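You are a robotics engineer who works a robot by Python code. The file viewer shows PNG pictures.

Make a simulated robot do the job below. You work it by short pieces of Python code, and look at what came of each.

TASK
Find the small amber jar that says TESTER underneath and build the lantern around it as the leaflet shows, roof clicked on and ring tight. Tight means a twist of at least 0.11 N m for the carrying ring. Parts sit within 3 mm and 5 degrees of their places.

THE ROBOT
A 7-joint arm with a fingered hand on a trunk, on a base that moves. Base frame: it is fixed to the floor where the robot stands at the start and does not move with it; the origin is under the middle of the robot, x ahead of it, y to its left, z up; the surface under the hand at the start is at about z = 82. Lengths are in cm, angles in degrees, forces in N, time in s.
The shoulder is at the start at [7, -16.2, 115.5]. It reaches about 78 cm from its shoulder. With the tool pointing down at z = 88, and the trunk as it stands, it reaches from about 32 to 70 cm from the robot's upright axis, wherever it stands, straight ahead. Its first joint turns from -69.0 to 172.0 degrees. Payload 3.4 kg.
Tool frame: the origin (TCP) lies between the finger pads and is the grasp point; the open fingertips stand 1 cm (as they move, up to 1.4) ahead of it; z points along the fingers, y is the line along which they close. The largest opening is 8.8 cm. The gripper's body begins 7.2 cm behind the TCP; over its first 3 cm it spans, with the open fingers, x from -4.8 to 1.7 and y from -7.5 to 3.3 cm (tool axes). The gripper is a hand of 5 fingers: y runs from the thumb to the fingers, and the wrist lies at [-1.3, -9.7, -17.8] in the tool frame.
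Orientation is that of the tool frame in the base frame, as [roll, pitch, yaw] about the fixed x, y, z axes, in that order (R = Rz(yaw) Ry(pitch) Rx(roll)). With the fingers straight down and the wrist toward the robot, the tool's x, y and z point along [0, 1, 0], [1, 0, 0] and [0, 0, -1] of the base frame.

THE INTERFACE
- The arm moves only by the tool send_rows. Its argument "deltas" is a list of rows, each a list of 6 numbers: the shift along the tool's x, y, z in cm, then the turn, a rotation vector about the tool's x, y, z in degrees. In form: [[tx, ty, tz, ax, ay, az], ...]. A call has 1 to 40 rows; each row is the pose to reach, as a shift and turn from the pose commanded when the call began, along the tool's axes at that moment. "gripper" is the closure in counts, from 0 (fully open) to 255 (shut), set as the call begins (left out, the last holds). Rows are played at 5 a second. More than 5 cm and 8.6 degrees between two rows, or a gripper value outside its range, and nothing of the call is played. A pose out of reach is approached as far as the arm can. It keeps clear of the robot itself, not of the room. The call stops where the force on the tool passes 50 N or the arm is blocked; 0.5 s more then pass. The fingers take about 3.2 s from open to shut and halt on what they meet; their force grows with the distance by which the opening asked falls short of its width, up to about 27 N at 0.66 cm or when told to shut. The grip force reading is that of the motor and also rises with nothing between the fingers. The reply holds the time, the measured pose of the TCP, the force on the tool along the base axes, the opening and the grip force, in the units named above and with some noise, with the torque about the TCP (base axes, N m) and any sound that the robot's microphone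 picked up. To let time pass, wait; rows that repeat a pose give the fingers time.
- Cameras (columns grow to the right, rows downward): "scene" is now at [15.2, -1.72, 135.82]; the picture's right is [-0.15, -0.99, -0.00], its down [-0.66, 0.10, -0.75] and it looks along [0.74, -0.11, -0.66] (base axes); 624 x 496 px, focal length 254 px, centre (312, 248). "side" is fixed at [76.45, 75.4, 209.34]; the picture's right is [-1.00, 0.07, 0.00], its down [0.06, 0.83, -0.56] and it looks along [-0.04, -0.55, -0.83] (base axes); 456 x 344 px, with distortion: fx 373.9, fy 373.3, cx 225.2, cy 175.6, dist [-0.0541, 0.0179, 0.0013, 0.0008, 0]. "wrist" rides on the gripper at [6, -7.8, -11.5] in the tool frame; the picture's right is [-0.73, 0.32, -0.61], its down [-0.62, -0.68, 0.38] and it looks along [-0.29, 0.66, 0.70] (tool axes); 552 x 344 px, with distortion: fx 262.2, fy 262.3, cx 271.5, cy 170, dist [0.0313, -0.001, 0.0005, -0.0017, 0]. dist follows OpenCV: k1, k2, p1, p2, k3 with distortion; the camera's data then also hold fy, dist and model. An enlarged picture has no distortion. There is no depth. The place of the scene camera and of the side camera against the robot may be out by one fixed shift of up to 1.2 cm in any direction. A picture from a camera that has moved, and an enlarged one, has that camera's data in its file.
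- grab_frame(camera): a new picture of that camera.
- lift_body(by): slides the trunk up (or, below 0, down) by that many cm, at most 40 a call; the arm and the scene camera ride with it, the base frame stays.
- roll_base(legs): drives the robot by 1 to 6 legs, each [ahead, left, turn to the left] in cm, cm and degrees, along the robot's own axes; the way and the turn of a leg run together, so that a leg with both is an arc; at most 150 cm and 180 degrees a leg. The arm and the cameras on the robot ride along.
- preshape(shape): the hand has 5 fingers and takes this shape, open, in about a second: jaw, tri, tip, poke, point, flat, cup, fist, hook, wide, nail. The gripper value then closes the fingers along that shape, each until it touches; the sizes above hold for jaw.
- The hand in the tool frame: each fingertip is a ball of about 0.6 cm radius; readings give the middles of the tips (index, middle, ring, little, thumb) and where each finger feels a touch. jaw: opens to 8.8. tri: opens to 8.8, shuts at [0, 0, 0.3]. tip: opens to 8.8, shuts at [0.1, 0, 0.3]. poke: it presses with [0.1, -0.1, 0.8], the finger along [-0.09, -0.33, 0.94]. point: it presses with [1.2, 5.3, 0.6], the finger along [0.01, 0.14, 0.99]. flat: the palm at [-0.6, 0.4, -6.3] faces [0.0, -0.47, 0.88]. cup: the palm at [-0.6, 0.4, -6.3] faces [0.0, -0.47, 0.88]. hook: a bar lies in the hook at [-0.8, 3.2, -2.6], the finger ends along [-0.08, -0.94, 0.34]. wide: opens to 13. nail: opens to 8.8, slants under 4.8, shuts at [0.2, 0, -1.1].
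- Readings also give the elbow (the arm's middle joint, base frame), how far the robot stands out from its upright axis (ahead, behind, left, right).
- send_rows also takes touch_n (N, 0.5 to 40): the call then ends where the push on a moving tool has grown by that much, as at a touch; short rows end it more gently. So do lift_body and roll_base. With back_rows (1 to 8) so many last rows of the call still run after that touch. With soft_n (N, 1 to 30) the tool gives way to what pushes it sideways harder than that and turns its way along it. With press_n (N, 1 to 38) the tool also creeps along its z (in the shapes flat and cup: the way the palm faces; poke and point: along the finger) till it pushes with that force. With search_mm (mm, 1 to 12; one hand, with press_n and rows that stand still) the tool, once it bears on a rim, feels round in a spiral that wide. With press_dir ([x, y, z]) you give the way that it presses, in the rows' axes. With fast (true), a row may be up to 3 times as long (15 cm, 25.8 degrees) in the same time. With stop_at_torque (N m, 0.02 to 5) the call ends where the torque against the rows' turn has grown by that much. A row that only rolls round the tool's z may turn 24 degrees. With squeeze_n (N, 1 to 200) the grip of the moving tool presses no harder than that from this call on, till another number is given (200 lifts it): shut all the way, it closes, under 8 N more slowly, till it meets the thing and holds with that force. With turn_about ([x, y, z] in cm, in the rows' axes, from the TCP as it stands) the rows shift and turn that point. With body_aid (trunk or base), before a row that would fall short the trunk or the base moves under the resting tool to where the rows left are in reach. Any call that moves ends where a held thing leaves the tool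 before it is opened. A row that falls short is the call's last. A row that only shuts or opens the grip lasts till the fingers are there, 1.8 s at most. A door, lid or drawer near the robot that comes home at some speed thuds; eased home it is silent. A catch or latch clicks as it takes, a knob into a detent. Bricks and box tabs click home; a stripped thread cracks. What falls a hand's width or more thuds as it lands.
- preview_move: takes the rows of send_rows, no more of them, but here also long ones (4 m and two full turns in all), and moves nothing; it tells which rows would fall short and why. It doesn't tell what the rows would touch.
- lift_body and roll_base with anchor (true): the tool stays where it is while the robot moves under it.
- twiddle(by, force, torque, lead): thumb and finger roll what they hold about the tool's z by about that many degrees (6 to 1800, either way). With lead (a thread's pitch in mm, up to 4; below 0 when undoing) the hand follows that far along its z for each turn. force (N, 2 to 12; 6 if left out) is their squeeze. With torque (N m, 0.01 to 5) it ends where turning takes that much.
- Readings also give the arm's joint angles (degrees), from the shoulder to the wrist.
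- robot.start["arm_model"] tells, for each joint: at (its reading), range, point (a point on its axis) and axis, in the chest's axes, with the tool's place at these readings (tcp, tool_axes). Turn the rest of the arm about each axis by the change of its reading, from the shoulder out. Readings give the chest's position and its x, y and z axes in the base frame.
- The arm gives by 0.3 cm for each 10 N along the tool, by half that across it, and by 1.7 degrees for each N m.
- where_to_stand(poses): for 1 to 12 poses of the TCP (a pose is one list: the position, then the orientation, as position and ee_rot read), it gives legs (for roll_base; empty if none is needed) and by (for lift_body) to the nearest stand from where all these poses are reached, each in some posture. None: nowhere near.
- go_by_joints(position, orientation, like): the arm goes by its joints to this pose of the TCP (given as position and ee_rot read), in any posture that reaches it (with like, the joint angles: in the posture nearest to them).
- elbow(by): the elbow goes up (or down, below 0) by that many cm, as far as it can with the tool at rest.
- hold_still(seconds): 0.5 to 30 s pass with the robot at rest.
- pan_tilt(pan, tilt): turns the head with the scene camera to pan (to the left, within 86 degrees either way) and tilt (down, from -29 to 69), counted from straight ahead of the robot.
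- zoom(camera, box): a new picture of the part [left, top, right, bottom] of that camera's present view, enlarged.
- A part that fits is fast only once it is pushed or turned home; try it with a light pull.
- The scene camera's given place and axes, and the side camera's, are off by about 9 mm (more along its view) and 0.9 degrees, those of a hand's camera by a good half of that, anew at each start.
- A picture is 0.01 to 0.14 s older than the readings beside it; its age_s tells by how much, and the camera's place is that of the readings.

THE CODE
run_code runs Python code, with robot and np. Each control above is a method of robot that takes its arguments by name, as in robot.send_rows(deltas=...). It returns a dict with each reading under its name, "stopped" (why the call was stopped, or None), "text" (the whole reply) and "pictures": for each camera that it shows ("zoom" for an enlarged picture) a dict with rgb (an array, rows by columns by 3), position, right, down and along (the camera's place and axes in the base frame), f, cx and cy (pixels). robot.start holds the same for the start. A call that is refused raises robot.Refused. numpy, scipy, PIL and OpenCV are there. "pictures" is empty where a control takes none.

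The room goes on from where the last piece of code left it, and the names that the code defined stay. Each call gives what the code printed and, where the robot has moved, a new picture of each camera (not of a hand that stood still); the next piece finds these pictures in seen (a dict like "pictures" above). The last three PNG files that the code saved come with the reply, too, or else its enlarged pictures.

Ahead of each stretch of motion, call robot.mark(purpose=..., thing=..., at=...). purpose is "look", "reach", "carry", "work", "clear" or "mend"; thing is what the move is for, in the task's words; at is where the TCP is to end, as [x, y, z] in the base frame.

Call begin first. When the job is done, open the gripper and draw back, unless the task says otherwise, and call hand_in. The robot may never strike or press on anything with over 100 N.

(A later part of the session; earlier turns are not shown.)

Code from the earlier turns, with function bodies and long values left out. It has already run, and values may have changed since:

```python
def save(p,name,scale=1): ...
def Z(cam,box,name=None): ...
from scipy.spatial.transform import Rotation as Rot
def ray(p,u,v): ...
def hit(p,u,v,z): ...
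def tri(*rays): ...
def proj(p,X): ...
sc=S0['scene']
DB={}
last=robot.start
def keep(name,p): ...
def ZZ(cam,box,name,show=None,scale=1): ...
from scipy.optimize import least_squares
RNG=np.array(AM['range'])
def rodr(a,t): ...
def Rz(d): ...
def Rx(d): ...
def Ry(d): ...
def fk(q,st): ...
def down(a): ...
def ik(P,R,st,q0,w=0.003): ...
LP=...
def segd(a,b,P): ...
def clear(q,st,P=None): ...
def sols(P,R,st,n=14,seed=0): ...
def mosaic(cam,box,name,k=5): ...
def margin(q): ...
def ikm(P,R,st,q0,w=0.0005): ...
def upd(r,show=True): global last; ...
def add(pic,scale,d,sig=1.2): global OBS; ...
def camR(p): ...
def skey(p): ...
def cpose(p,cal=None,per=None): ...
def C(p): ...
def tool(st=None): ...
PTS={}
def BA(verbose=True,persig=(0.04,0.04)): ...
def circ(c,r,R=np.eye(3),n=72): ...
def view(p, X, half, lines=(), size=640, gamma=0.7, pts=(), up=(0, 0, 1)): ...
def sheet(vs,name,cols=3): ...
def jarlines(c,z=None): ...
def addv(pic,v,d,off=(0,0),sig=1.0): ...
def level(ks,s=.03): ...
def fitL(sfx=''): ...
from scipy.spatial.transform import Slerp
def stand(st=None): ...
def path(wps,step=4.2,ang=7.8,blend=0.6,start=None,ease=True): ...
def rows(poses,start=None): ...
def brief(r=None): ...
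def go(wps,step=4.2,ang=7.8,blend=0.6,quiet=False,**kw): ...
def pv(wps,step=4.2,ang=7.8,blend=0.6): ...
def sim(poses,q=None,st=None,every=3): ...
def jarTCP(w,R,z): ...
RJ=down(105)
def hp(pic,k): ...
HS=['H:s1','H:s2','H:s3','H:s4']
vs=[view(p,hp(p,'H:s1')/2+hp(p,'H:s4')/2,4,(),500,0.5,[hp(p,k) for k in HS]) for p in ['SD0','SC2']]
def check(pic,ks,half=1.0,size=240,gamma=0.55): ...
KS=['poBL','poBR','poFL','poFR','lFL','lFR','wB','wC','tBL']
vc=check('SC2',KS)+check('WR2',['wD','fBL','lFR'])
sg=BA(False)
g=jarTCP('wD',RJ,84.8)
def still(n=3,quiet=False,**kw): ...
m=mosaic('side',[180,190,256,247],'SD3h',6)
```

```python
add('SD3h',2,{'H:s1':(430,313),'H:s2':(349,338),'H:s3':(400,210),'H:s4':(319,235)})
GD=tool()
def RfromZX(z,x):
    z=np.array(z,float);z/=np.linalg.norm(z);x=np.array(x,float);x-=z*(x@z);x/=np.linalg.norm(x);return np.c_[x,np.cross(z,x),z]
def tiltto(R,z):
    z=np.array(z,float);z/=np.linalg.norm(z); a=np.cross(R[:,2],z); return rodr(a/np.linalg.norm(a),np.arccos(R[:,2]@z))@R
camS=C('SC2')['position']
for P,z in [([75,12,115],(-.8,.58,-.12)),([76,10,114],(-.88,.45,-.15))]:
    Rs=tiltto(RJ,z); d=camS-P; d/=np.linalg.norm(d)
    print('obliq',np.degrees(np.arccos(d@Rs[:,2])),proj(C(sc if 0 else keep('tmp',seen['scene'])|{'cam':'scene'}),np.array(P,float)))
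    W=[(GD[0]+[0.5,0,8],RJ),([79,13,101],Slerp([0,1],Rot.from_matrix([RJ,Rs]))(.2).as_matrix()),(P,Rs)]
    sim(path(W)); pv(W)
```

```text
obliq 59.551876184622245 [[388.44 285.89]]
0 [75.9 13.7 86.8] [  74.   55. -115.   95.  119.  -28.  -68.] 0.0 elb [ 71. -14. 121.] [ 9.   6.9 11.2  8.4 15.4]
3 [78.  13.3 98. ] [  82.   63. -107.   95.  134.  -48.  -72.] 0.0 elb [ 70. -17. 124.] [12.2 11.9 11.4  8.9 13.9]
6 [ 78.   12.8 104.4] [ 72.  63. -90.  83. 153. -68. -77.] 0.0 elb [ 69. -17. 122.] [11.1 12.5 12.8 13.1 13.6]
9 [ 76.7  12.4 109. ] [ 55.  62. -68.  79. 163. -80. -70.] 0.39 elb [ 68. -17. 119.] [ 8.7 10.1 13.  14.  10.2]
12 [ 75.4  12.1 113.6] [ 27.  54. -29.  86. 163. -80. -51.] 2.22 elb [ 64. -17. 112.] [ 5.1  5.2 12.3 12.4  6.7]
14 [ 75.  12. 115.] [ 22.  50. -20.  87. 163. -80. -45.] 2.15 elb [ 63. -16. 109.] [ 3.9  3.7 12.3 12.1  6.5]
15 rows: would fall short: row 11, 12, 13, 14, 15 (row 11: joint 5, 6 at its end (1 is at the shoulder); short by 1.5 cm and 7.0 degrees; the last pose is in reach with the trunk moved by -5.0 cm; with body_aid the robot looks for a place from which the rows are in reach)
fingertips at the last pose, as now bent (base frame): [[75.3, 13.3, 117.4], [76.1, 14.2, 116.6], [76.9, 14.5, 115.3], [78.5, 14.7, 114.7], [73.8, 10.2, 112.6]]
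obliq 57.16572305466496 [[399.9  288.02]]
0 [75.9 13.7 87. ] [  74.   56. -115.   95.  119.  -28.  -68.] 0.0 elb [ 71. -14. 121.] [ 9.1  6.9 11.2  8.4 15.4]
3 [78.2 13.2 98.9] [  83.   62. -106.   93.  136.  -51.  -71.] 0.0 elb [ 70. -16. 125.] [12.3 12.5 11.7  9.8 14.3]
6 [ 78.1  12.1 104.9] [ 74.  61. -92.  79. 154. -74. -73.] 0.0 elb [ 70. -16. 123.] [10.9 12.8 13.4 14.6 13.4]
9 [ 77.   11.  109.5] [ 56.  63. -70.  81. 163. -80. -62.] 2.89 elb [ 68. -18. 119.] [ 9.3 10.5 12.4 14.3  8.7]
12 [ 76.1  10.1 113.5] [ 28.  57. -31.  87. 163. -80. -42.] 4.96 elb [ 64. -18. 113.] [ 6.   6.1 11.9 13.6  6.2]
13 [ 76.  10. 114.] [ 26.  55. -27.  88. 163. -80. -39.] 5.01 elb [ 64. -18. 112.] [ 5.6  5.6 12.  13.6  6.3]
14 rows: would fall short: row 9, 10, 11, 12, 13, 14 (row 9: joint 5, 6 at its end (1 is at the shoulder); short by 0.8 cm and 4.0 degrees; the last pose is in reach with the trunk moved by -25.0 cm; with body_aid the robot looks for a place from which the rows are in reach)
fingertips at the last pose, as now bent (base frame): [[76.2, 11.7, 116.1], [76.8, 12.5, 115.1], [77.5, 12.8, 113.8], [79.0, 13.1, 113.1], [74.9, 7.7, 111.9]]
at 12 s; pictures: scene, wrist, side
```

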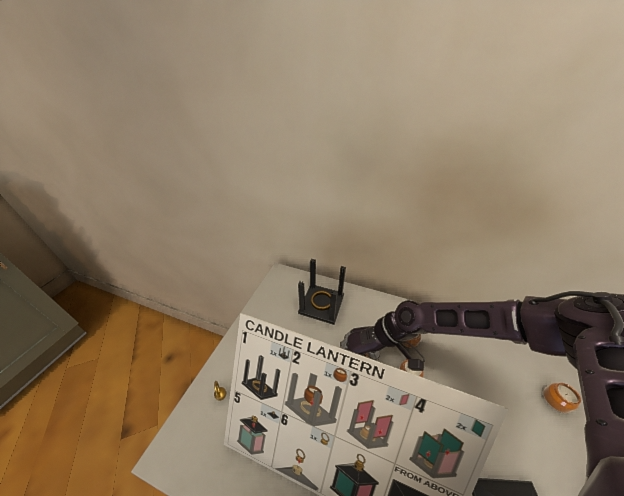

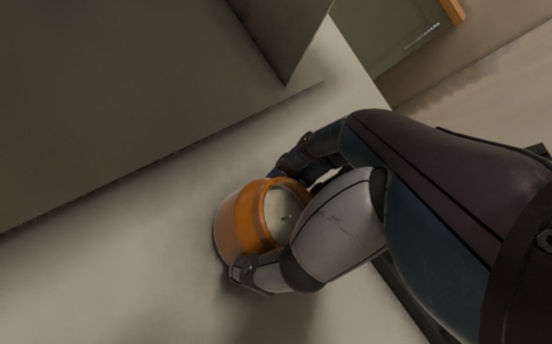

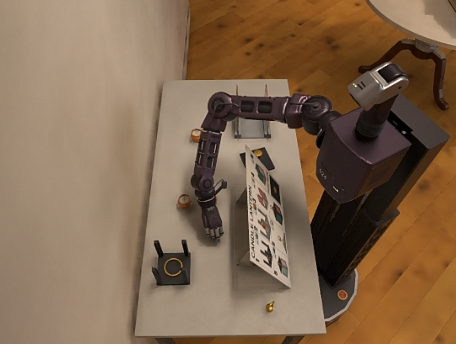

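```python
camD=C('SD0')['position']
def showpose(cam,ob,q0=None,seed=0,zmin=106):
    q0=np.array(last['joint angles']) if q0 is None else q0; st=stand(); P0,R0,_=fk(q0,st)
    def f(q):
        P,R,pts=fk(q,st); b=P+R[:,2]*2.7; d=cam-b; d/=np.linalg.norm(d)
        m=np.minimum(q-RNG[:,0],RNG[:,1]-q)
        return np.r_[(q-q0)*np.array([1,1,1,1,.5,.5,.5])*.01,Rot.from_matrix(R0.T@R).as_rotvec()*.6,(P-P0)*.02,.5*max(np.degrees(np.arccos(d@R[:,2]))-ob,0),.3*np.maximum(20-m,0),np.maximum(9-clear(q,st),0),max(zmin-P[2],0),max(10-segd(b,b,LP),0),max(pts[5][0]-92,0)]
    s=least_squares(f,np.clip(q0+np.random.RandomState(seed).randn(7)*(15 if seed else 0),RNG[:,0]+1,RNG[:,1]-1),bounds=(RNG[:,0],RNG[:,1]))
    P,R,_=fk(s.x,st); print(round(s.cost,2),s.x.round(0),P.round(1),'z',R[:,2],'x',R[:,0],'rot',np.degrees(Rot.from_matrix(R0.T@R).magnitude()).round(0))
    return s.x
for cam in (camS,camD):
    for sdd in range(3): showpose(cam,55,seed=sdd)
```

```text
1.39 [ 63.  55. -42.  98. 144. -61.  34.] [ 74.7  21.8 131.3] z [-0.86  0.51 -0.07] x [-0.04  0.08  1.  ] rot 97.0
1.39 [ 63.  55. -42.  98. 144. -61.  34.] [ 74.7  21.8 131.3] z [-0.86  0.51 -0.07] x [-0.04  0.08  1.  ] rot 97.0
2.2 [  18.   87. -127.  124.  144.  -61.   72.] [ 29.4  -5.6 106. ] z [-0.29  0.88  0.38] x [ 0.05  0.41 -0.91] rot 140.0
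0.99 [  82.   62. -118.   99.   41.   61.  -54.] [ 80.2  21.5 113.8] z [0.45 0.87 0.21] x [-0.11  0.29 -0.95] rot 106.0
0.99 [  82.   62. -118.   99.   41.   61.  -54.] [ 80.2  21.5 113.8] z [0.45 0.87 0.21] x [-0.11  0.29 -0.95] rot 106.0
2.39 [  28.   81. -127.  124.  144.  -61.   19.] [ 31.7  -4.3 106. ] z [-0.56  0.37  0.74] x [ 0.49  0.87 -0.06] rot 167.0
at 12 s; pictures: none, as the robot has not moved
```

```python
def mid(Ra,Rb,t): return Slerp([0,1],Rot.from_matrix([Ra,Rb]))(t).as_matrix()
for P,z in [([77,21,117],(0.1,.98,.15)),([76,19,119],(-.25,.95,.12)),([80.2,21.5,114],(.45,.87,.21))]:
    Rs=tiltto(RJ,z); 
    print('obliq',[np.degrees(np.arccos((c-P)@Rs[:,2]/np.linalg.norm(c-P))).round() for c in(camS,camD)])
    W=[(GD[0]+[0.3,0,7],RJ),(P,Rs)]
    sim(path(W),every=2); pv(W)
```

```text
obliq [np.float64(95.0), np.float64(52.0)]
0 [75.8 13.7 86.9] [  74.   56. -115.   96.  119.  -28.  -68.] 0.0 elb [ 71. -14. 121.] [ 9.1  6.9 11.2  8.4 15.3]
2 [76.1 14.2 93.4] [  79.   63. -111.  103.  122.  -31.  -69.] 0.0 elb [ 69. -17. 123.] [11.6  8.4  9.8  5.9 12.5]
4 [76.3 15.3 97.4] [ 67.  69. -96. 105. 141. -31. -92.] 0.0 elb [ 67. -20. 122.] [11.9  7.6  8.8  5.7 11.4]
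6 [ 76.4  16.5 101.4] [  45.   70.  -69.  105.  155.  -36. -109.] 0.0 elb [ 64. -21. 119.] [11.2  6.5  8.   5.7 10.8]
8 [ 76.6  17.6 105.3] [  19.   63.  -36.  104.  156.  -44. -114.] 0.0 elb [ 62. -21. 114.] [ 9.1  4.3  8.   6.  10.6]
10 [ 76.7  18.8 109.3] [   9.   47.  -14.  101.  150.  -54. -111.] 0.0 elb [ 59. -18. 107.] [ 5.9  1.2  8.5  6.2 10.6]
12 [ 76.9  19.9 113.2] [   9.   32.   -3.   99.  148.  -62. -111.] 0.0 elb [ 57. -12. 102.] [ 1.  -1.7  9.4  6.2 10.8]
14 [ 77.   20.8 116.4] [  12.   21.    2.   97.  148.  -67. -112.] 0.0 elb [ 56.  -6. 100.] [-3.4 -4.4  9.8  6.1 11.2]
15 [ 77.  21. 117.] [  13.   18.    4.   96.  147.  -68. -112.] 0.0 elb [ 56.  -5. 100.] [-3.6 -4.7  9.9  6.1 11.3]
16 rows: every row is in reach
fingertips at the last pose, as now bent (base frame): [[75.6, 20.9, 119.4], [76.8, 20.7, 120.0], [78.3, 20.3, 119.9], [79.3, 19.0, 120.3], [78.1, 21.5, 114.1]]
obliq [np.float64(79.0), np.float64(53.0)]
0 [75.8 13.7 86.9] [  74.   56. -115.   96.  119.  -28.  -68.] 0.0 elb [ 71. -14. 121.] [ 9.   6.9 11.2  8.4 15.4]
2 [76.  14.  93.5] [  78.   62. -110.  102.  125.  -34.  -70.] 0.0 elb [ 69. -17. 123.] [11.4  8.7 10.1  6.1 12.7]
4 [76.  14.9 97.8] [ 68.  67. -95. 100. 144. -39. -89.] 0.0 elb [ 67. -19. 122.] [11.5  8.6  9.3  6.4 12. ]
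6 [ 76.   15.7 102.1] [ 50.  68. -72.  98. 156. -48. -99.] 0.0 elb [ 66. -20. 119.] [10.6  8.   9.   6.8 11.7]
8 [ 76.   16.5 106.4] [ 29.  63. -43.  96. 159. -56. -99.] 0.0 elb [ 63. -20. 115.] [ 8.4  6.1  9.5  6.9 11.2]
10 [ 76.   17.4 110.7] [ 16.  49. -19.  94. 155. -64. -92.] 0.0 elb [ 61. -17. 108.] [ 4.9  2.6 10.4  6.7  9.7]
12 [ 76.   18.2 114.9] [ 14.  35.  -5.  94. 152. -68. -85.] 0.0 elb [ 59. -12. 103.] [ 0.6 -0.7 11.5  6.2  9.1]
14 [ 76.   18.9 118.4] [ 15.  22.   3.  95. 151. -70. -81.] 0.0 elb [ 58.  -7. 101.] [-4.1 -4.7 11.8  5.5  9.8]
15 [ 76.  19. 119.] [ 15.  20.   5.  95. 150. -70. -79.] 0.0 elb [ 58.  -5. 100.] [-4.3 -4.5 11.8  5.4 10. ]
16 rows: every row is in reach
fingertips at the last pose, as now bent (base frame): [[75.5, 18.7, 121.7], [76.9, 19.0, 121.8], [78.3, 19.1, 121.3], [79.8, 18.4, 121.3], [75.8, 19.5, 115.9]]
obliq [np.float64(106.0), np.float64(54.0)]
0 [75.8 13.7 86.9] [  74.   56. -115.   95.  119.  -28.  -68.] 0.0 elb [ 71. -14. 121.] [ 9.   6.9 11.2  8.4 15.4]
2 [76.3 14.2 93. ] [  80.   62. -114.  104.  118.  -29.  -66.] 0.0 elb [ 69. -17. 124.] [11.7  8.3  9.6  5.8 12.6]
4 [76.9 15.3 96.3] [  72.   69. -102.  109.  129.  -23.  -85.] 0.0 elb [ 67. -20. 123.] [12.2  7.1  8.6  5.5 11.4]
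6 [77.5 16.4 99.6] [  50.   72.  -78.  110.  147.  -22. -111.] 0.0 elb [ 65. -22. 120.] [11.9  5.6  7.9  5.8 10.7]
8 [ 78.1  17.6 102.8] [  20.   67.  -42.  110.  152.  -27. -126.] 0.0 elb [ 61. -22. 115.] [10.5  3.5  7.5  6.5 10.5]
10 [ 78.7  18.7 106.1] [   6.   53.  -18.  108.  147.  -37. -131.] 0.0 elb [ 58. -20. 109.] [ 8.2  1.   7.7  7.7 10.7]
12 [ 79.3  19.8 109.3] [   5.   38.   -7.  104.  144.  -48. -136.] 0.0 elb [ 56. -15. 103.] [ 4.6 -0.7  8.2  9.  11.1]
14 [ 79.9  21.  112.5] [   8.   25.   -0.   98.  144.  -58. -142.] 0.0 elb [ 55.  -9. 100.] [-0.9 -3.7  8.9 10.4 11.9]
16 [ 80.2  21.5 114. ] [  11.   20.    2.   95.  144.  -63. -145.] 0.0 elb [56. -6. 99.] [-2.9 -4.3  9.4 11.  12.4]
17 rows: every row is in reach
fingertips at the last pose, as now bent (base frame): [[78.2, 22.3, 115.7], [78.9, 21.7, 116.7], [80.0, 20.7, 117.2], [80.2, 19.1, 117.9], [82.4, 21.1, 111.7]]
at 12 s; pictures: scene, wrist, side
```

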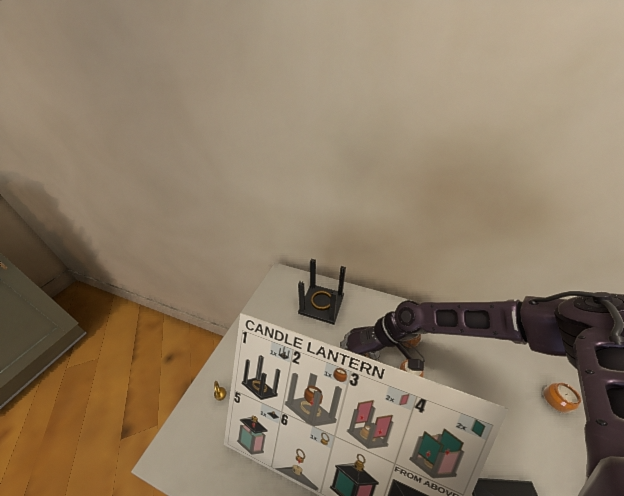

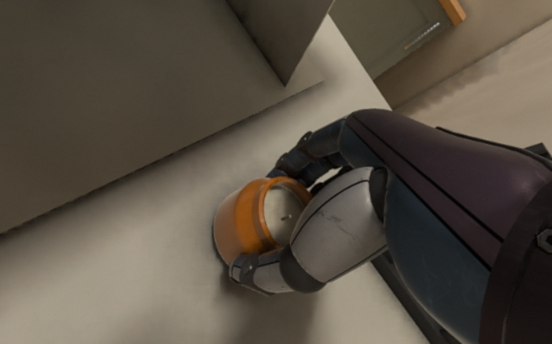

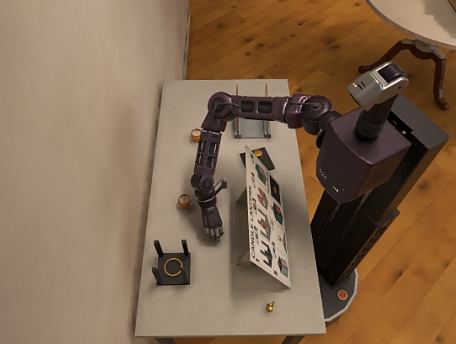

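```python
LX=fitL()
def Lw(p): return np.array([LX[0],LX[1],0])+np.array(p,float)@Rz(LX[2]).T
LANT=np.array([Lw([sx*4.8,sy*4.8,z]) for sx in(-1,1) for sy in(-1,1) for z in np.arange(84,96.1,1)])
def clear2(q,st,P):
    p,r,_=fk(q,st); return min(clear(q,st,P).min(),segd(p+r@[-.8,0,0],p+r@[-1.2,1.5,-4],P)-4.5)
def jpath(qa,qb,n=9):
    st=stand()
    for t in np.linspace(0,1,n):
        q=qa+(qb-qa)*t; P,R,pts=fk(q,st)
        print(P.round(1),'z',R[:,2],'wrist',pts[5].round(0),'leaf',round(clear2(q,st,LP),1),'lant',round(clear2(q,st,LANT)-.7,1))
qL,e=ikm(GD[0]+[1,0,10],RJ,stand(),np.array(last['joint angles']),0.003); print(qL)
qS=showpose(camD,52,qL,zmin=114)
jpath(qL,qS)
```

```text
cx cy yaw out in plate ztop zplate asym [91.34 27.15 -2.58  5.24  4.33  5.59 95.55 83.62 -0.01] rms 0.02104840391191979
[  85.67   60.97 -114.82  103.68  115.65  -36.31  -58.4 ]
0.91 [  87.   70. -116.  111.   45.   61.  -39.] [ 76.7  19.6 120.6] z [0.4  0.9  0.19] x [-0.38  0.35 -0.85] rot 103.0
[76.7 13.7 94.9] z [-0.  0. -1.] wrist [ 80.   5. 113.] leaf 5.8 lant 6.5
[80.8 15.2 95.8] z [ 0.21  0.1  -0.97] wrist [ 80.   4. 113.] leaf 7.0 lant 3.4
[84.1 16.8 98. ] z [ 0.4   0.22 -0.89] wrist [ 80.   4. 113.] leaf 8.4 lant 1.2
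[ 86.3  18.3 101.3] z [ 0.55  0.34 -0.76] wrist [ 80.   3. 113.] leaf 9.6 lant 2.0
[ 87.1  19.6 105.3] z [ 0.65  0.48 -0.59] wrist [ 79.   3. 113.] leaf 9.7 lant 5.2
[ 86.5  20.6 109.7] z [ 0.69  0.61 -0.39] wrist [ 79.   2. 113.] leaf 9.5 lant 9.3
[ 84.4  21.1 113.9] z [ 0.66  0.73 -0.18] wrist [ 79.   2. 113.] leaf 9.3 lant 13.5
[ 81.   20.8 117.6] z [0.56 0.83 0.01] wrist [ 78.   1. 113.] leaf 9.2 lant 17.1
[ 76.7  19.6 120.6] z [0.4  0.9  0.19] wrist [ 78.   1. 114.] leaf 9.0 lant 18.1
at 12 s; pictures: none, as the robot has not moved
```

```python
def eul(R): return [float(x) for x in Rot.from_matrix(R).as_euler('xyz',degrees=True)]
def gj(q,P=None,R=None,quiet=False):
    p,r,_=fk(q,stand()); P=p if P is None else P; R=r if R is None else R
    r=upd(robot.go_by_joints(position=[float(x) for x in P],orientation=eul(R),like=[float(x) for x in q]),False)
    if not quiet: brief()
    return r
robot.mark(purpose='look',thing='underside of the small amber jar',at=[76.7,19.6,122])
go([(GD[0]+[0,0,5],RJ),([78,12,102],RJ)])
qL=np.array(last['joint angles']); PL=tool()
qS=showpose(camD,52,qL,zmin=114)
jpath(qL,qS)
```

```text
t: 13.6
position: [78.09, 11.65, 102.01]
ee_rot: [-179.9, -0.2, -165.2]
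ft_force: [-0.2, 0.3, -2.1]
ft_torque: [-0.03, 0.04, -0.02]
opening: 3.72
finger_force: 12.7
fingertips: [[0.52, 2.18, 0.25], [-0.9, 2.69, 0.43], [-2.38, 2.36, 0.08], [-3.51, 2.11, -1.1], [0.01, -2.74, 0.32]]
touch: [[0.36, 1.94, 0.5], [-1.01, 2.32, 0.46], [-2.22, 2.07, 0.01], -, [0.05, -2.35, 0.3]]
joint angles: [97.8, 66.2, -115.5, 106.7, 119.7, -46.3, -56.9]
elbow: [68.92, -18.2, 128.28]
joints allow a turn about the tool's z of: [30.0, -90.0]
robot x, y, heading: [30.37, 12.21, 25.0]
chest position: [30.75, 11.46, 127.5]
stopped: None | leaflet clearance [15.1 14.5 10.   9.  12.7]
0.88 [  92.   74. -121.  114.   45.   61.  -39.] [ 77.   17.3 121.3] z [0.45 0.88 0.19] x [-0.37  0.37 -0.85] rot 102.0
[ 78.1  11.7 102.2] z [ 0. -0. -1.] wrist [ 82.   3. 120.] leaf 9.0 lant 9.2
[ 82.2  13.  102.1] z [ 0.21  0.08 -0.97] wrist [ 81.   2. 119.] leaf 8.6 lant 6.6
[ 85.6  14.3 103.3] z [ 0.41  0.18 -0.89] wrist [ 81.   2. 118.] leaf 9.2 lant 6.1
[ 87.9  15.6 105.7] z [ 0.57  0.3  -0.76] wrist [ 80.   1. 118.] leaf 10.1 lant 7.4
[ 88.7  16.8 108.9] z [ 0.69  0.42 -0.59] wrist [ 80.   0. 117.] leaf 10.9 lant 9.8
[ 87.9  17.8 112.5] z [ 0.73  0.55 -0.4 ] wrist [ 79.  -0. 116.] leaf 11.2 lant 12.7
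[ 85.5  18.4 116. ] z [ 0.71  0.68 -0.19] wrist [ 79.  -1. 116.] leaf 10.4 lant 15.9
[ 81.8  18.3 119. ] z [0.61 0.79 0.01] wrist [ 78.  -1. 115.] leaf 9.7 lant 19.3
[ 77.   17.3 121.3] z [0.45 0.88 0.19] wrist [ 78.  -2. 114.] leaf 9.0 lant 20.3
at 14 s; pictures: scene, wrist, side
```

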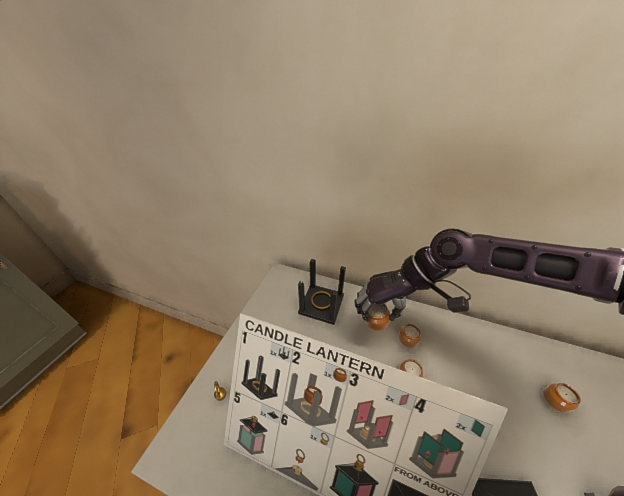

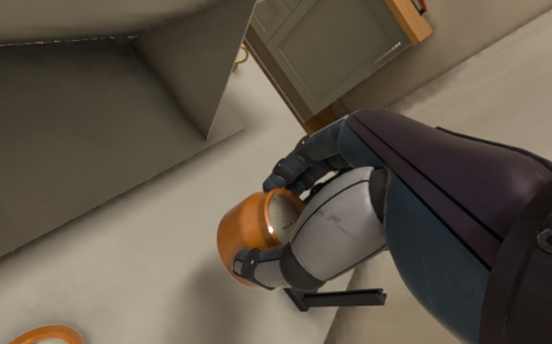

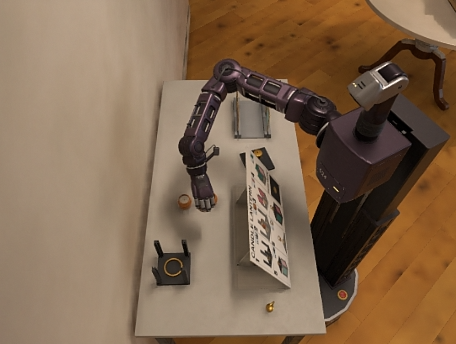

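```python
a=ZZ('wrist',[180,150,364,300],'WR4','a.png',2)
b=ZZ('scene',[345,280,420,340],'SC4','b.png',1.5)
c=ZZ('side',[180,175,230,220],'SD4','c.png',2)
```

```text
at 14 s; pictures: a.png, b.png, c.png
```

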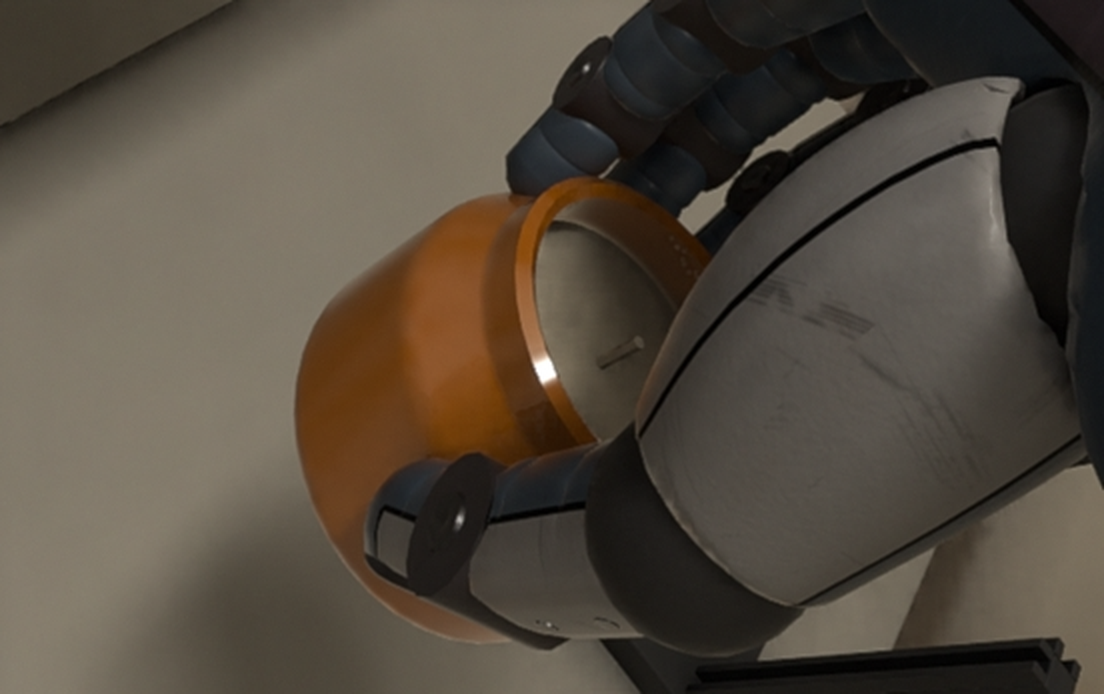

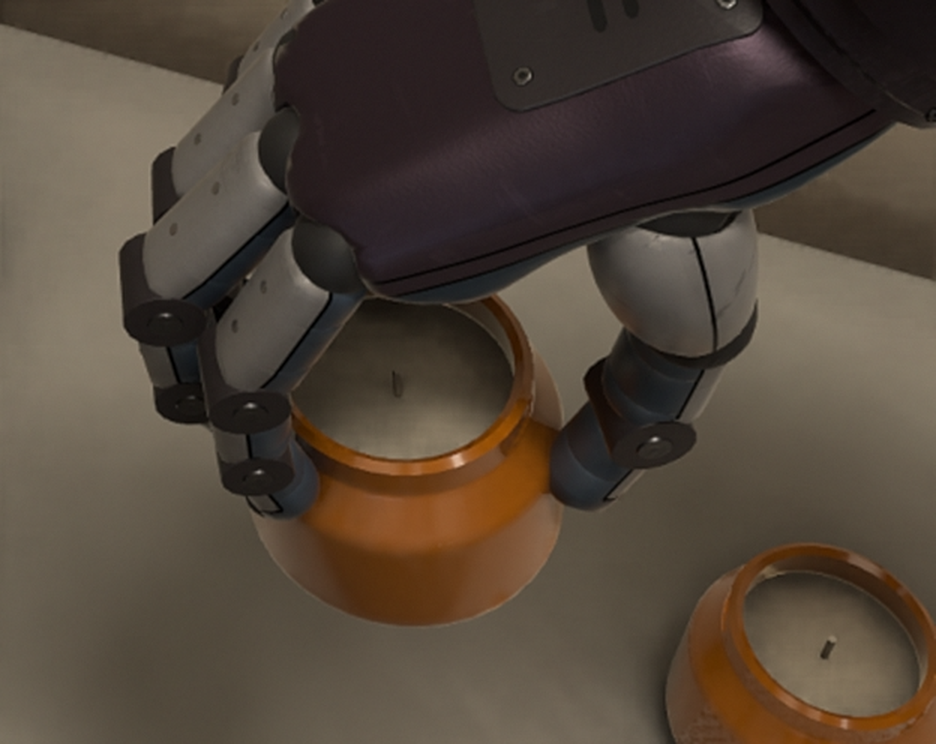

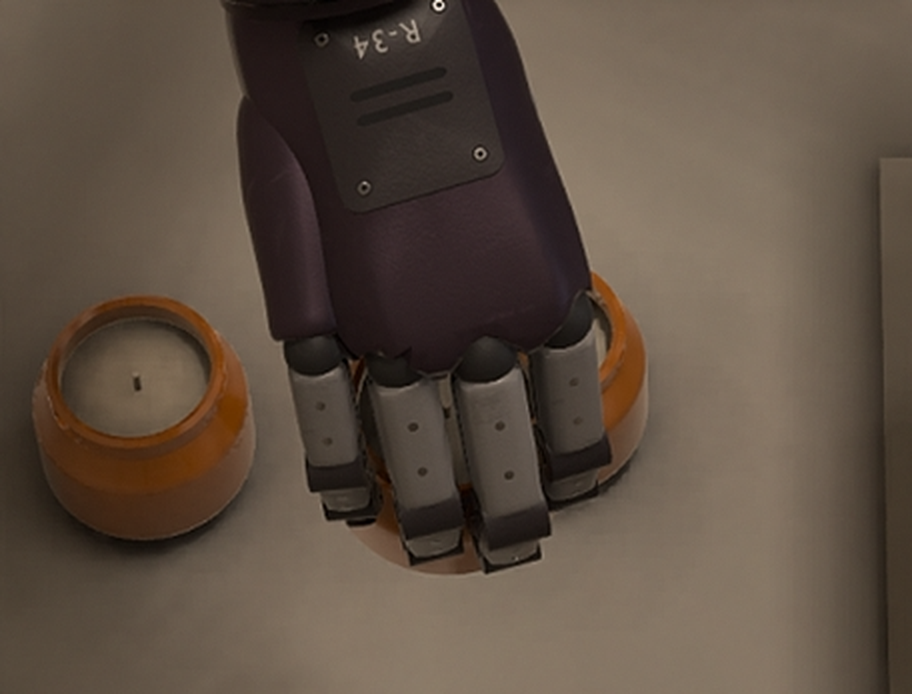

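```python
P,R=tool()
X,e=tri(ray(C('WR4'),639/2,343/2),ray(C('SC4'),396/1.5,372/1.5)); w=R.T@(X-P); print('wick in tool',w,e)
tz=86.45+w[2]
g=np.r_[(PTS['wD']-RJ@[w[0],w[1],0])[:2],tz]
robot.mark(purpose='mend',thing='small amber jar',at=g.tolist())
go([(g+[0,0,5],RJ),(g+[0,0,0.8],RJ)],step=3.2)
go([(g-[0,0,0.5],RJ)],step=0.3,touch_n=2.5)
a=ZZ('wrist',[180,150,364,300],'WR5','a.png',2)
```

```text
wick in tool [-1.03  0.4  -0.7 ] [0.01, 0.01]
t: 15.3
position: [74.92, 13.31, 86.47]
ee_rot: [179.7, 0.1, -165.2]
ft_force: [0.0, -0.5, -1.7]
ft_torque: [-0.01, 0.04, 0.0]
opening: 3.72
finger_force: 12.4
fingertips: [[0.52, 2.18, 0.25], [-0.9, 2.69, 0.43], [-2.38, 2.36, 0.08], [-3.51, 2.11, -1.1], [0.02, -2.79, 0.32]]
touch: [[0.38, 1.87, 0.48], [-0.92, 2.35, 0.52], [-2.16, 2.1, 0.02], -, [-0.02, -2.34, 0.24]]
joint angles: [74.4, 56.6, -116.9, 97.6, 117.6, -26.1, -67.0]
elbow: [70.53, -14.01, 120.93]
joints allow a turn about the tool's z of: [10.0, -160.0]
robot x, y, heading: [30.38, 12.21, 25.0]
chest position: [30.69, 11.68, 127.26]
stopped: None | leaflet clearance [ 9.1  6.3 10.5  7.8 14.8]
t: 16.7
position: [75.06, 13.16, 85.98]
ee_rot: [-179.9, 0.0, -164.7]
ft_force: [-0.2, 0.7, -0.8]
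ft_torque: [0.03, 0.0, -0.01]
opening: 3.75
finger_force: 11.9
fingertips: [[0.52, 2.18, 0.25], [-0.9, 2.69, 0.43], [-2.25, 2.35, 0.02], [-3.51, 2.11, -1.1], [0.02, -2.79, 0.32]]
touch: [[0.26, 1.94, 0.54], [-0.97, 2.32, 0.34], [-2.21, 2.0, -0.01], -, [-0.13, -2.37, 0.27]]
joint angles: [73.5, 56.1, -116.4, 96.7, 117.5, -26.4, -67.7]
elbow: [70.29, -14.0, 120.62]
joints allow a turn about the tool's z of: [10.0, -160.0]
robot x, y, heading: [30.38, 12.21, 25.0]
chest position: [30.67, 11.68, 127.26]
stopped in row 4: the force on the tool changed by as much as was asked; the commanded pose now lies on the row's line, as far along as the tool got
stopped: stopped in row 4: the force on the tool changed by as much as was asked; the commanded pose now lies on the row's line, as far along as the tool got | leaflet clearance [ 8.8  6.2 10.6  8.1 15.1]
at 17 s; pictures: scene, wrist, side, a.png
```

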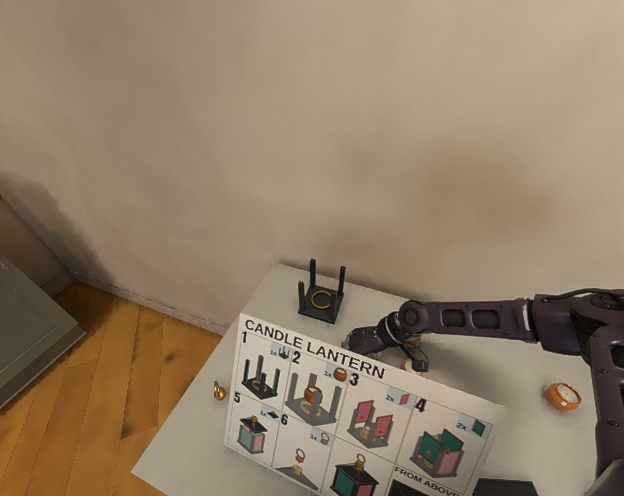

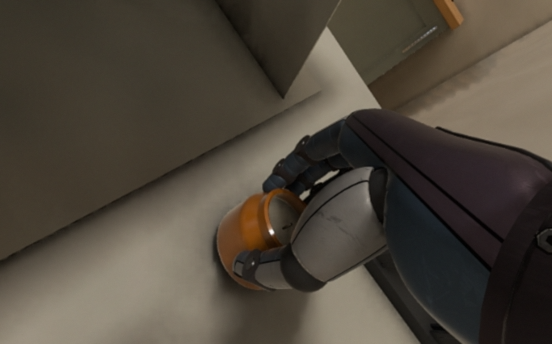

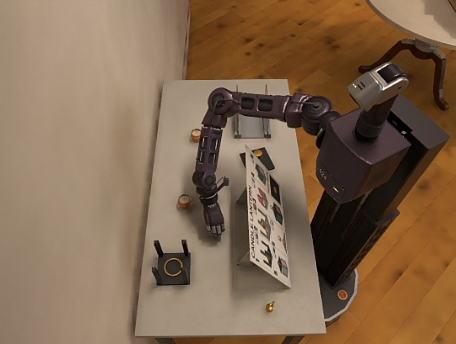

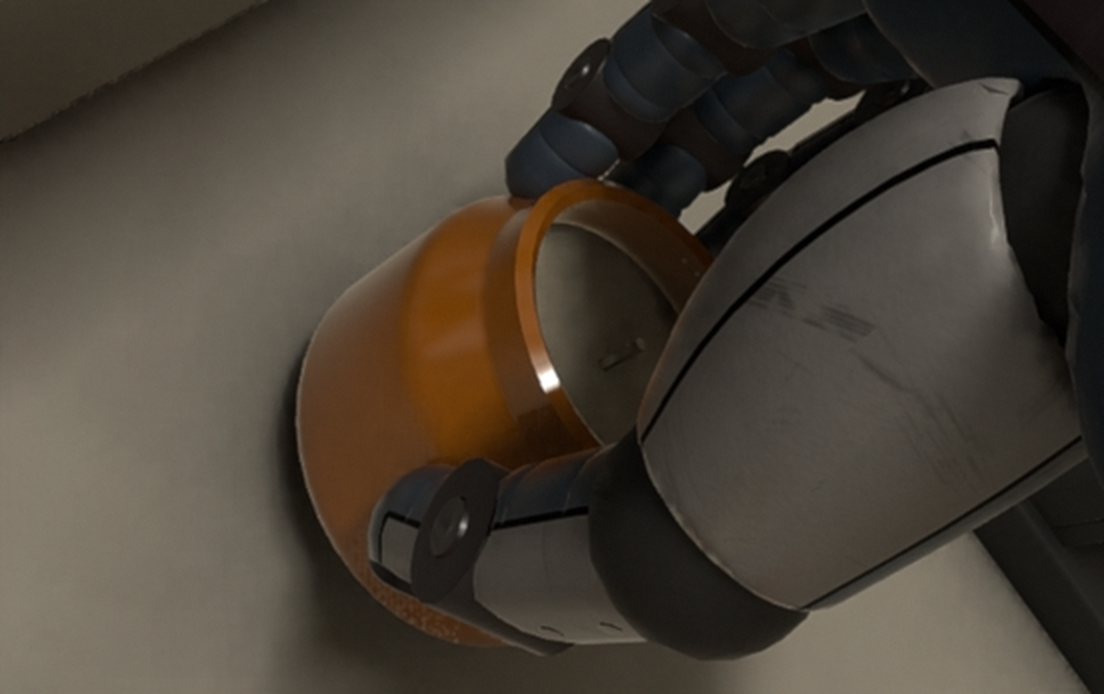

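```python
still(1,gripper=45)
a=ZZ('wrist',[170,160,354,310],'WR6','a.png',2)
print(proj(C('WR6'),PTS['wD'])*2, proj(C('WR3'),PTS['wD'])*1.5)
def jarlines(c,R=np.eye(3)):   # c: wick tip
    return [circ(np.array(c)+R@[0,0,h],r,R) for h,r in [(-3.6,2.7),(-1.1,2.7),(-0.15,2.2),(0.3,2.2)]]
sheet([view(p,PTS['wD']-[0,0,2],4,jarlines(PTS['wD']),600) for p in ['WR2','WR3','WR6']],'b.png')
```

```text
t: 17.8
position: [75.08, 13.18, 86.01]
ee_rot: [-179.9, 0.1, -164.7]
ft_force: [0.0, 0.7, -0.4]
mean force: [0.15, 0.07, -0.33]
ft_torque: [-0.04, -0.01, 0.0]
opening: 7.22
finger_force: 0.1
fingertips: [[0.53, 4.25, 0.29], [-0.93, 4.16, 0.37], [-2.24, 4.27, 0.02], [-3.57, 4.21, -1.29], [0.03, -4.29, 0.27]]
joint angles: [73.6, 56.1, -116.5, 96.7, 117.5, -26.4, -67.6]
elbow: [70.29, -14.0, 120.62]
joints allow a turn about the tool's z of: [10.0, -160.0]
robot x, y, heading: [30.38, 12.21, 25.0]
chest position: [30.67, 11.68, 127.26]
stopped: None | leaflet clearance [ 8.8  6.2 10.7  8.1 15.1]
[[672.91 304.38]] [[719.87 536.21]]
at 18 s; pictures: scene, wrist, side, a.png, b.png
```

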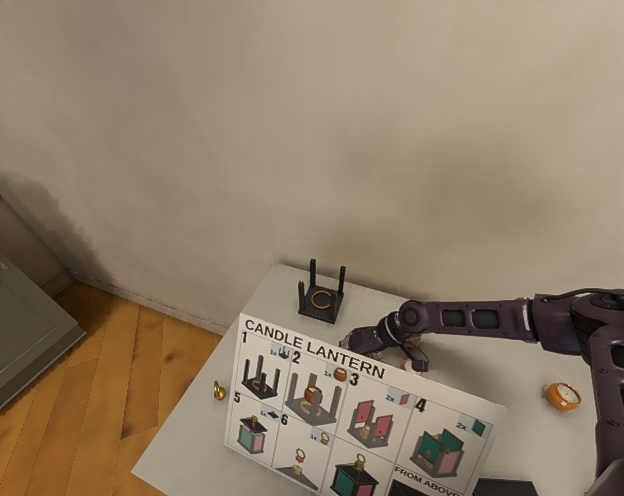

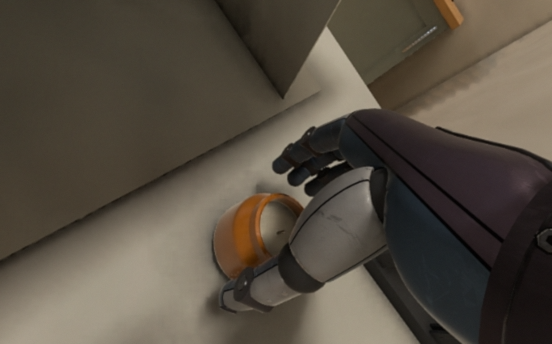

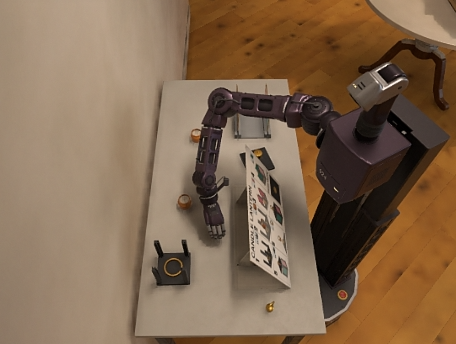

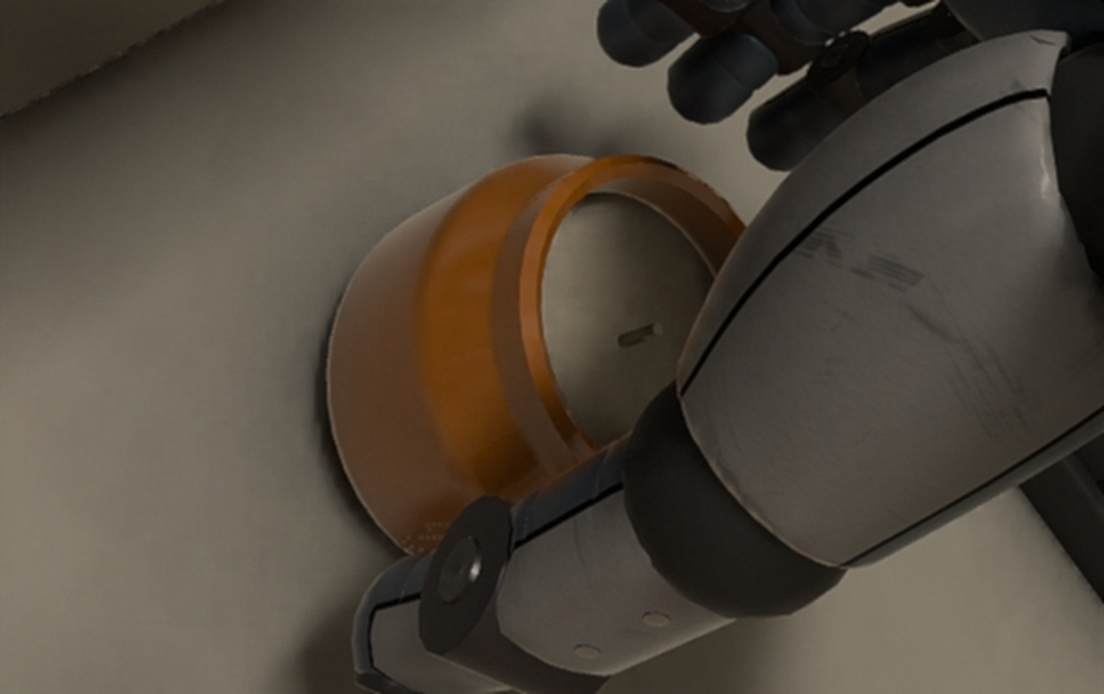

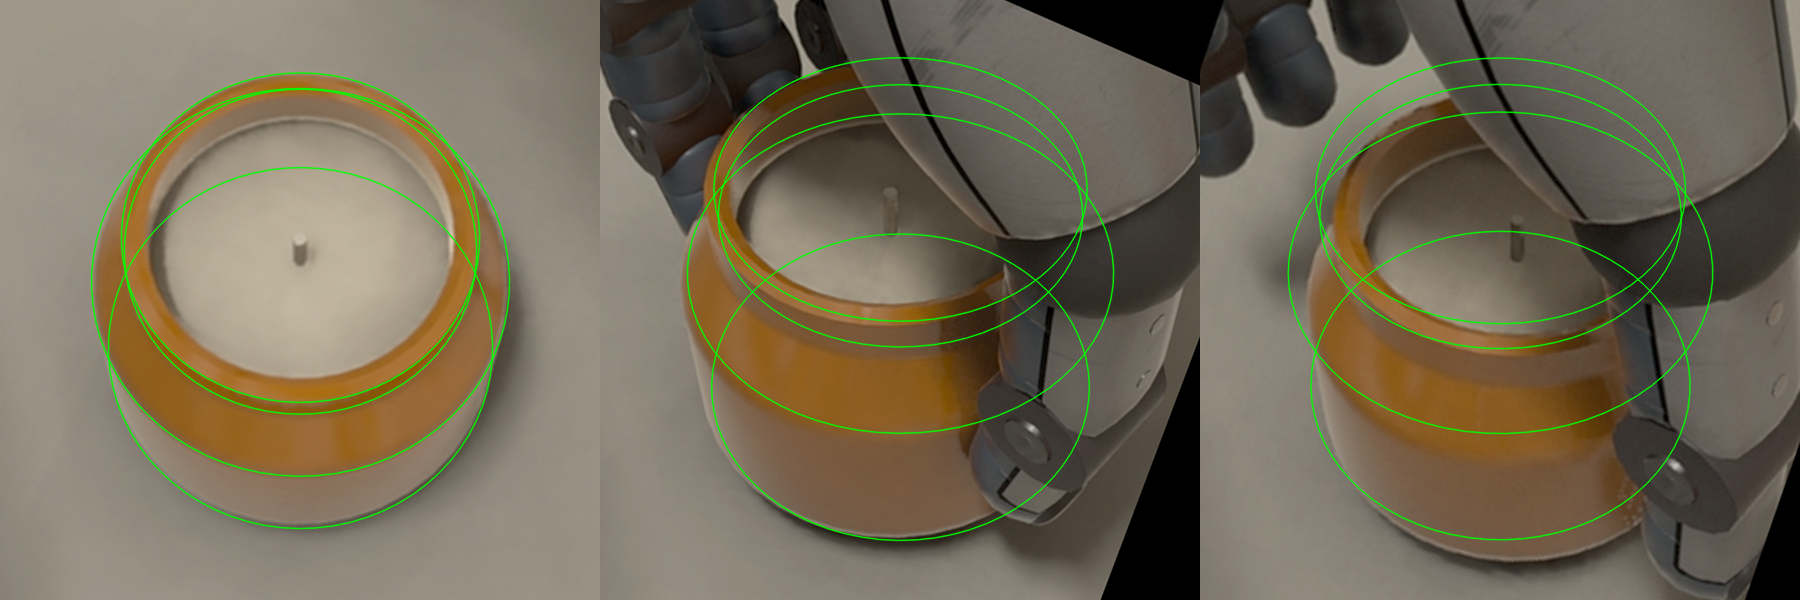

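```python
wD2=hit(C('WR6'),657/2,329/2,PTS['wD'][2]); print(wD2)
JX=-0.2
g=np.r_[(wD2-RJ@[JX,0,0])[:2],83.95]
go([(g,RJ)],step=1.2,quiet=True)
still(2,gripper=255,squeeze_n=18)
GD=tool()
a=ZZ('wrist',[180,130,364,280],'WR7','a.png',1.5)
go([(GD[0]+[0,0,3],RJ)],step=1.5)
a=ZZ('wrist',[180,130,364,280],'WR8','b.png',1.5)
```

```text
[76.01 13.28 86.39]
t: 20.8
position: [75.81, 13.38, 83.97]
ee_rot: [-180.0, 0.1, -165.2]
ft_force: [-0.2, 0.2, -0.6]
mean force: [0.08, -0.07, 0.13]
ft_torque: [0.04, -0.02, 0.03]
opening: 4.34
finger_force: 18.0
fingertips: [[0.52, 2.88, 0.29], [-0.97, 2.82, 0.34], [-2.35, 2.32, -0.01], [-3.58, 2.29, -1.12], [0.15, -3.02, 0.27]]
touch: [[0.54, 2.51, 0.38], [-0.93, 2.57, 0.29], [-2.0, 2.01, -0.06], -, [0.18, -2.74, 0.34]]
joint angles: [68.7, 54.1, -113.0, 91.2, 120.5, -27.0, -72.5]
elbow: [70.38, -13.16, 118.99]
joints allow a turn about the tool's z of: [10.0, -150.0]
robot x, y, heading: [30.38, 12.21, 25.0]
chest position: [30.69, 11.69, 127.26]
stopped: None | leaflet clearance [ 7.4  5.7 12.1  9.8 16.8]
t: 22.1
position: [75.89, 13.32, 87.01]
ee_rot: [-179.9, 0.1, -165.2]
ft_force: [0.1, -1.3, -0.9]
ft_torque: [0.03, -0.01, -0.02]
opening: 4.24
finger_force: 17.7
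fingertips: [[0.61, 2.68, 0.36], [-0.97, 2.82, 0.34], [-2.35, 2.32, -0.01], [-3.58, 2.29, -1.12], [-0.03, -3.06, 0.2]]
touch: [[0.49, 2.47, 0.33], [-0.96, 2.6, 0.35], [-2.11, 2.04, 0.0], -, [-0.04, -2.67, 0.14]]
joint angles: [73.8, 56.7, -114.4, 96.4, 117.1, -28.6, -66.7]
elbow: [70.23, -14.46, 120.72]
joints allow a turn about the tool's z of: [10.0, -160.0]
robot x, y, heading: [30.38, 12.21, 25.0]
chest position: [30.69, 11.68, 127.26]
stopped: None | leaflet clearance [ 9.1  6.8 11.1  8.3 15.3]
at 22 s; pictures: scene, wrist, side, a.png, b.png
```

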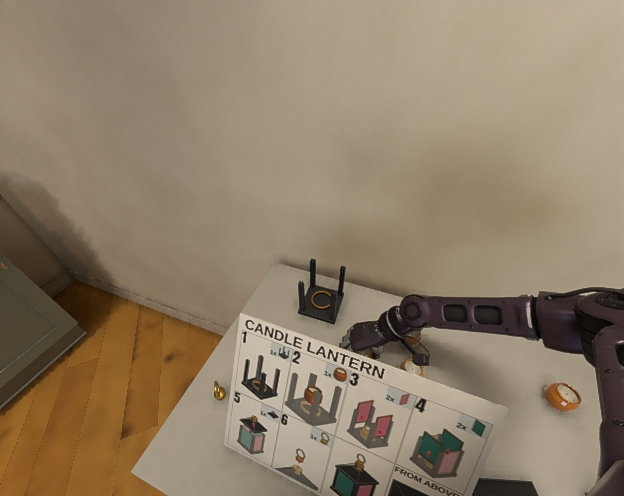

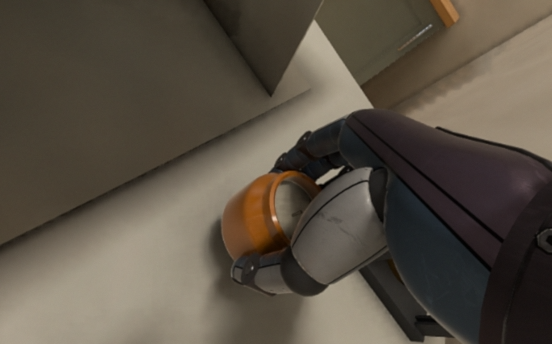

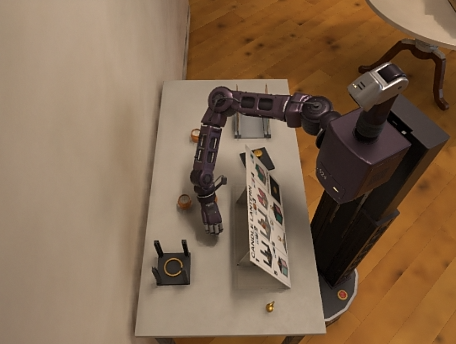

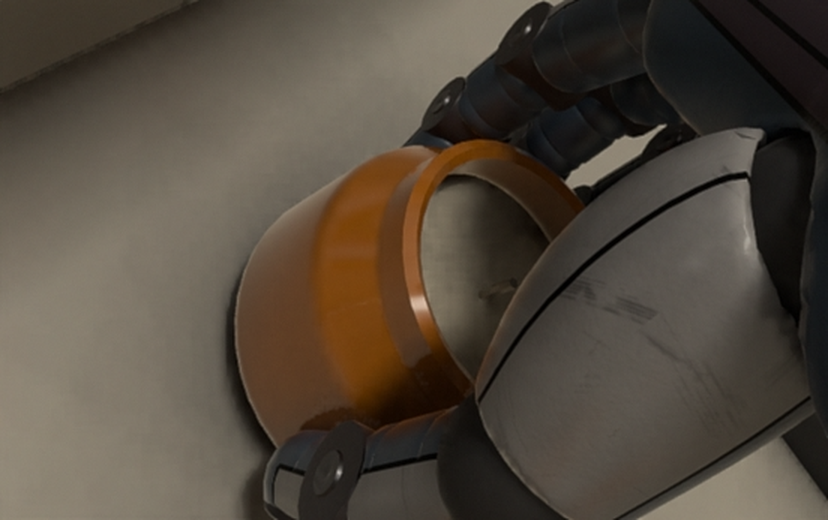

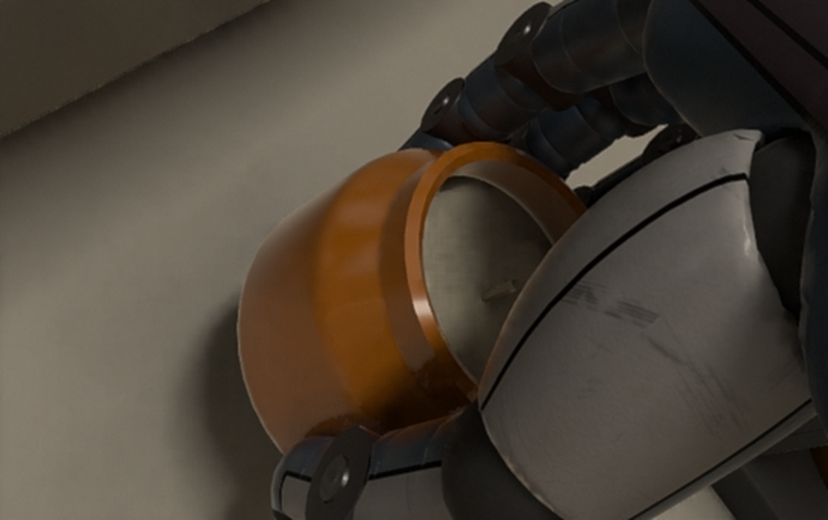

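```python
robot.mark(purpose='look',thing='underside of the small amber jar',at=[77,17.3,121.3])
go([([78,12,102],RJ)],step=3.5)
a=ZZ('wrist',[180,130,364,280],'WR9','a.png',1.5)
def readbottom(name):
    P,R=tool(); b=P+R@[-.3,0,1.7]
    u,v=proj(C('sd0'),b)[0]
    ZZ('side',[u-30,v-22.6,u+30,v+22.6],name)
    sheet([view(name,b,5,(),700,0.7)],'b.png')
if last['opening']>4.1:
    qL=np.array(last['joint angles']); PL=tool()
    qS=showpose(camD,52,qL,zmin=114)
    gj(qS)
    readbottom('SDbotD')
    a=ZZ('wrist',[180,130,364,280],'WR10','c.png',1.5)
```

```text
t: 23.9
position: [78.12, 11.88, 101.89]
ee_rot: [180.0, -0.1, -164.6]
ft_force: [-0.3, -0.6, -0.9]
ft_torque: [-0.01, -0.02, -0.05]
opening: 4.27
finger_force: 17.8
fingertips: [[0.61, 2.68, 0.36], [-0.97, 2.82, 0.34], [-2.35, 2.32, -0.01], [-3.58, 2.29, -1.12], [-0.03, -3.06, 0.2]]
touch: [[0.53, 2.42, 0.31], [-0.93, 2.55, 0.38], [-2.13, 1.99, 0.02], -, [0.04, -2.64, 0.25]]
joint angles: [95.8, 66.4, -112.2, 106.6, 118.9, -47.9, -56.4]
elbow: [68.37, -18.04, 127.54]
joints allow a turn about the tool's z of: [30.0, -90.0]
robot x, y, heading: [30.38, 12.21, 25.0]
chest position: [30.72, 11.57, 126.96]
stopped: None | leaflet clearance [14.4 14.1 10.   8.9 12.6]
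0.88 [  90.   75. -118.  113.   45.   61.  -36.] [ 77.2  17.2 121.5] z [0.44 0.88 0.18] x [-0.4   0.37 -0.84] rot 102.0
Traceback (most recent call last):
  File "code28", line 13, in <module>
    gj(qS)
    ~~^^^^
  File "code23", line 5, in gj
    r=upd(robot.go_by_joints(position=[float(x) for x in P],orientation=eul(R),like=[float(x) for x in q]),False)
          ~~~~~~~~~~~~~~~~~~^^^^^^^^^^^^^^^^^^^^^^^^^^^^^^^^^^^^^^^^^^^^^^^^^^^^^^^^^^^^^^^^^^^^^^^^^^^^^^
Refused: it found no way there; nothing moved
at 24 s; pictures: scene, wrist, side, a.png
```

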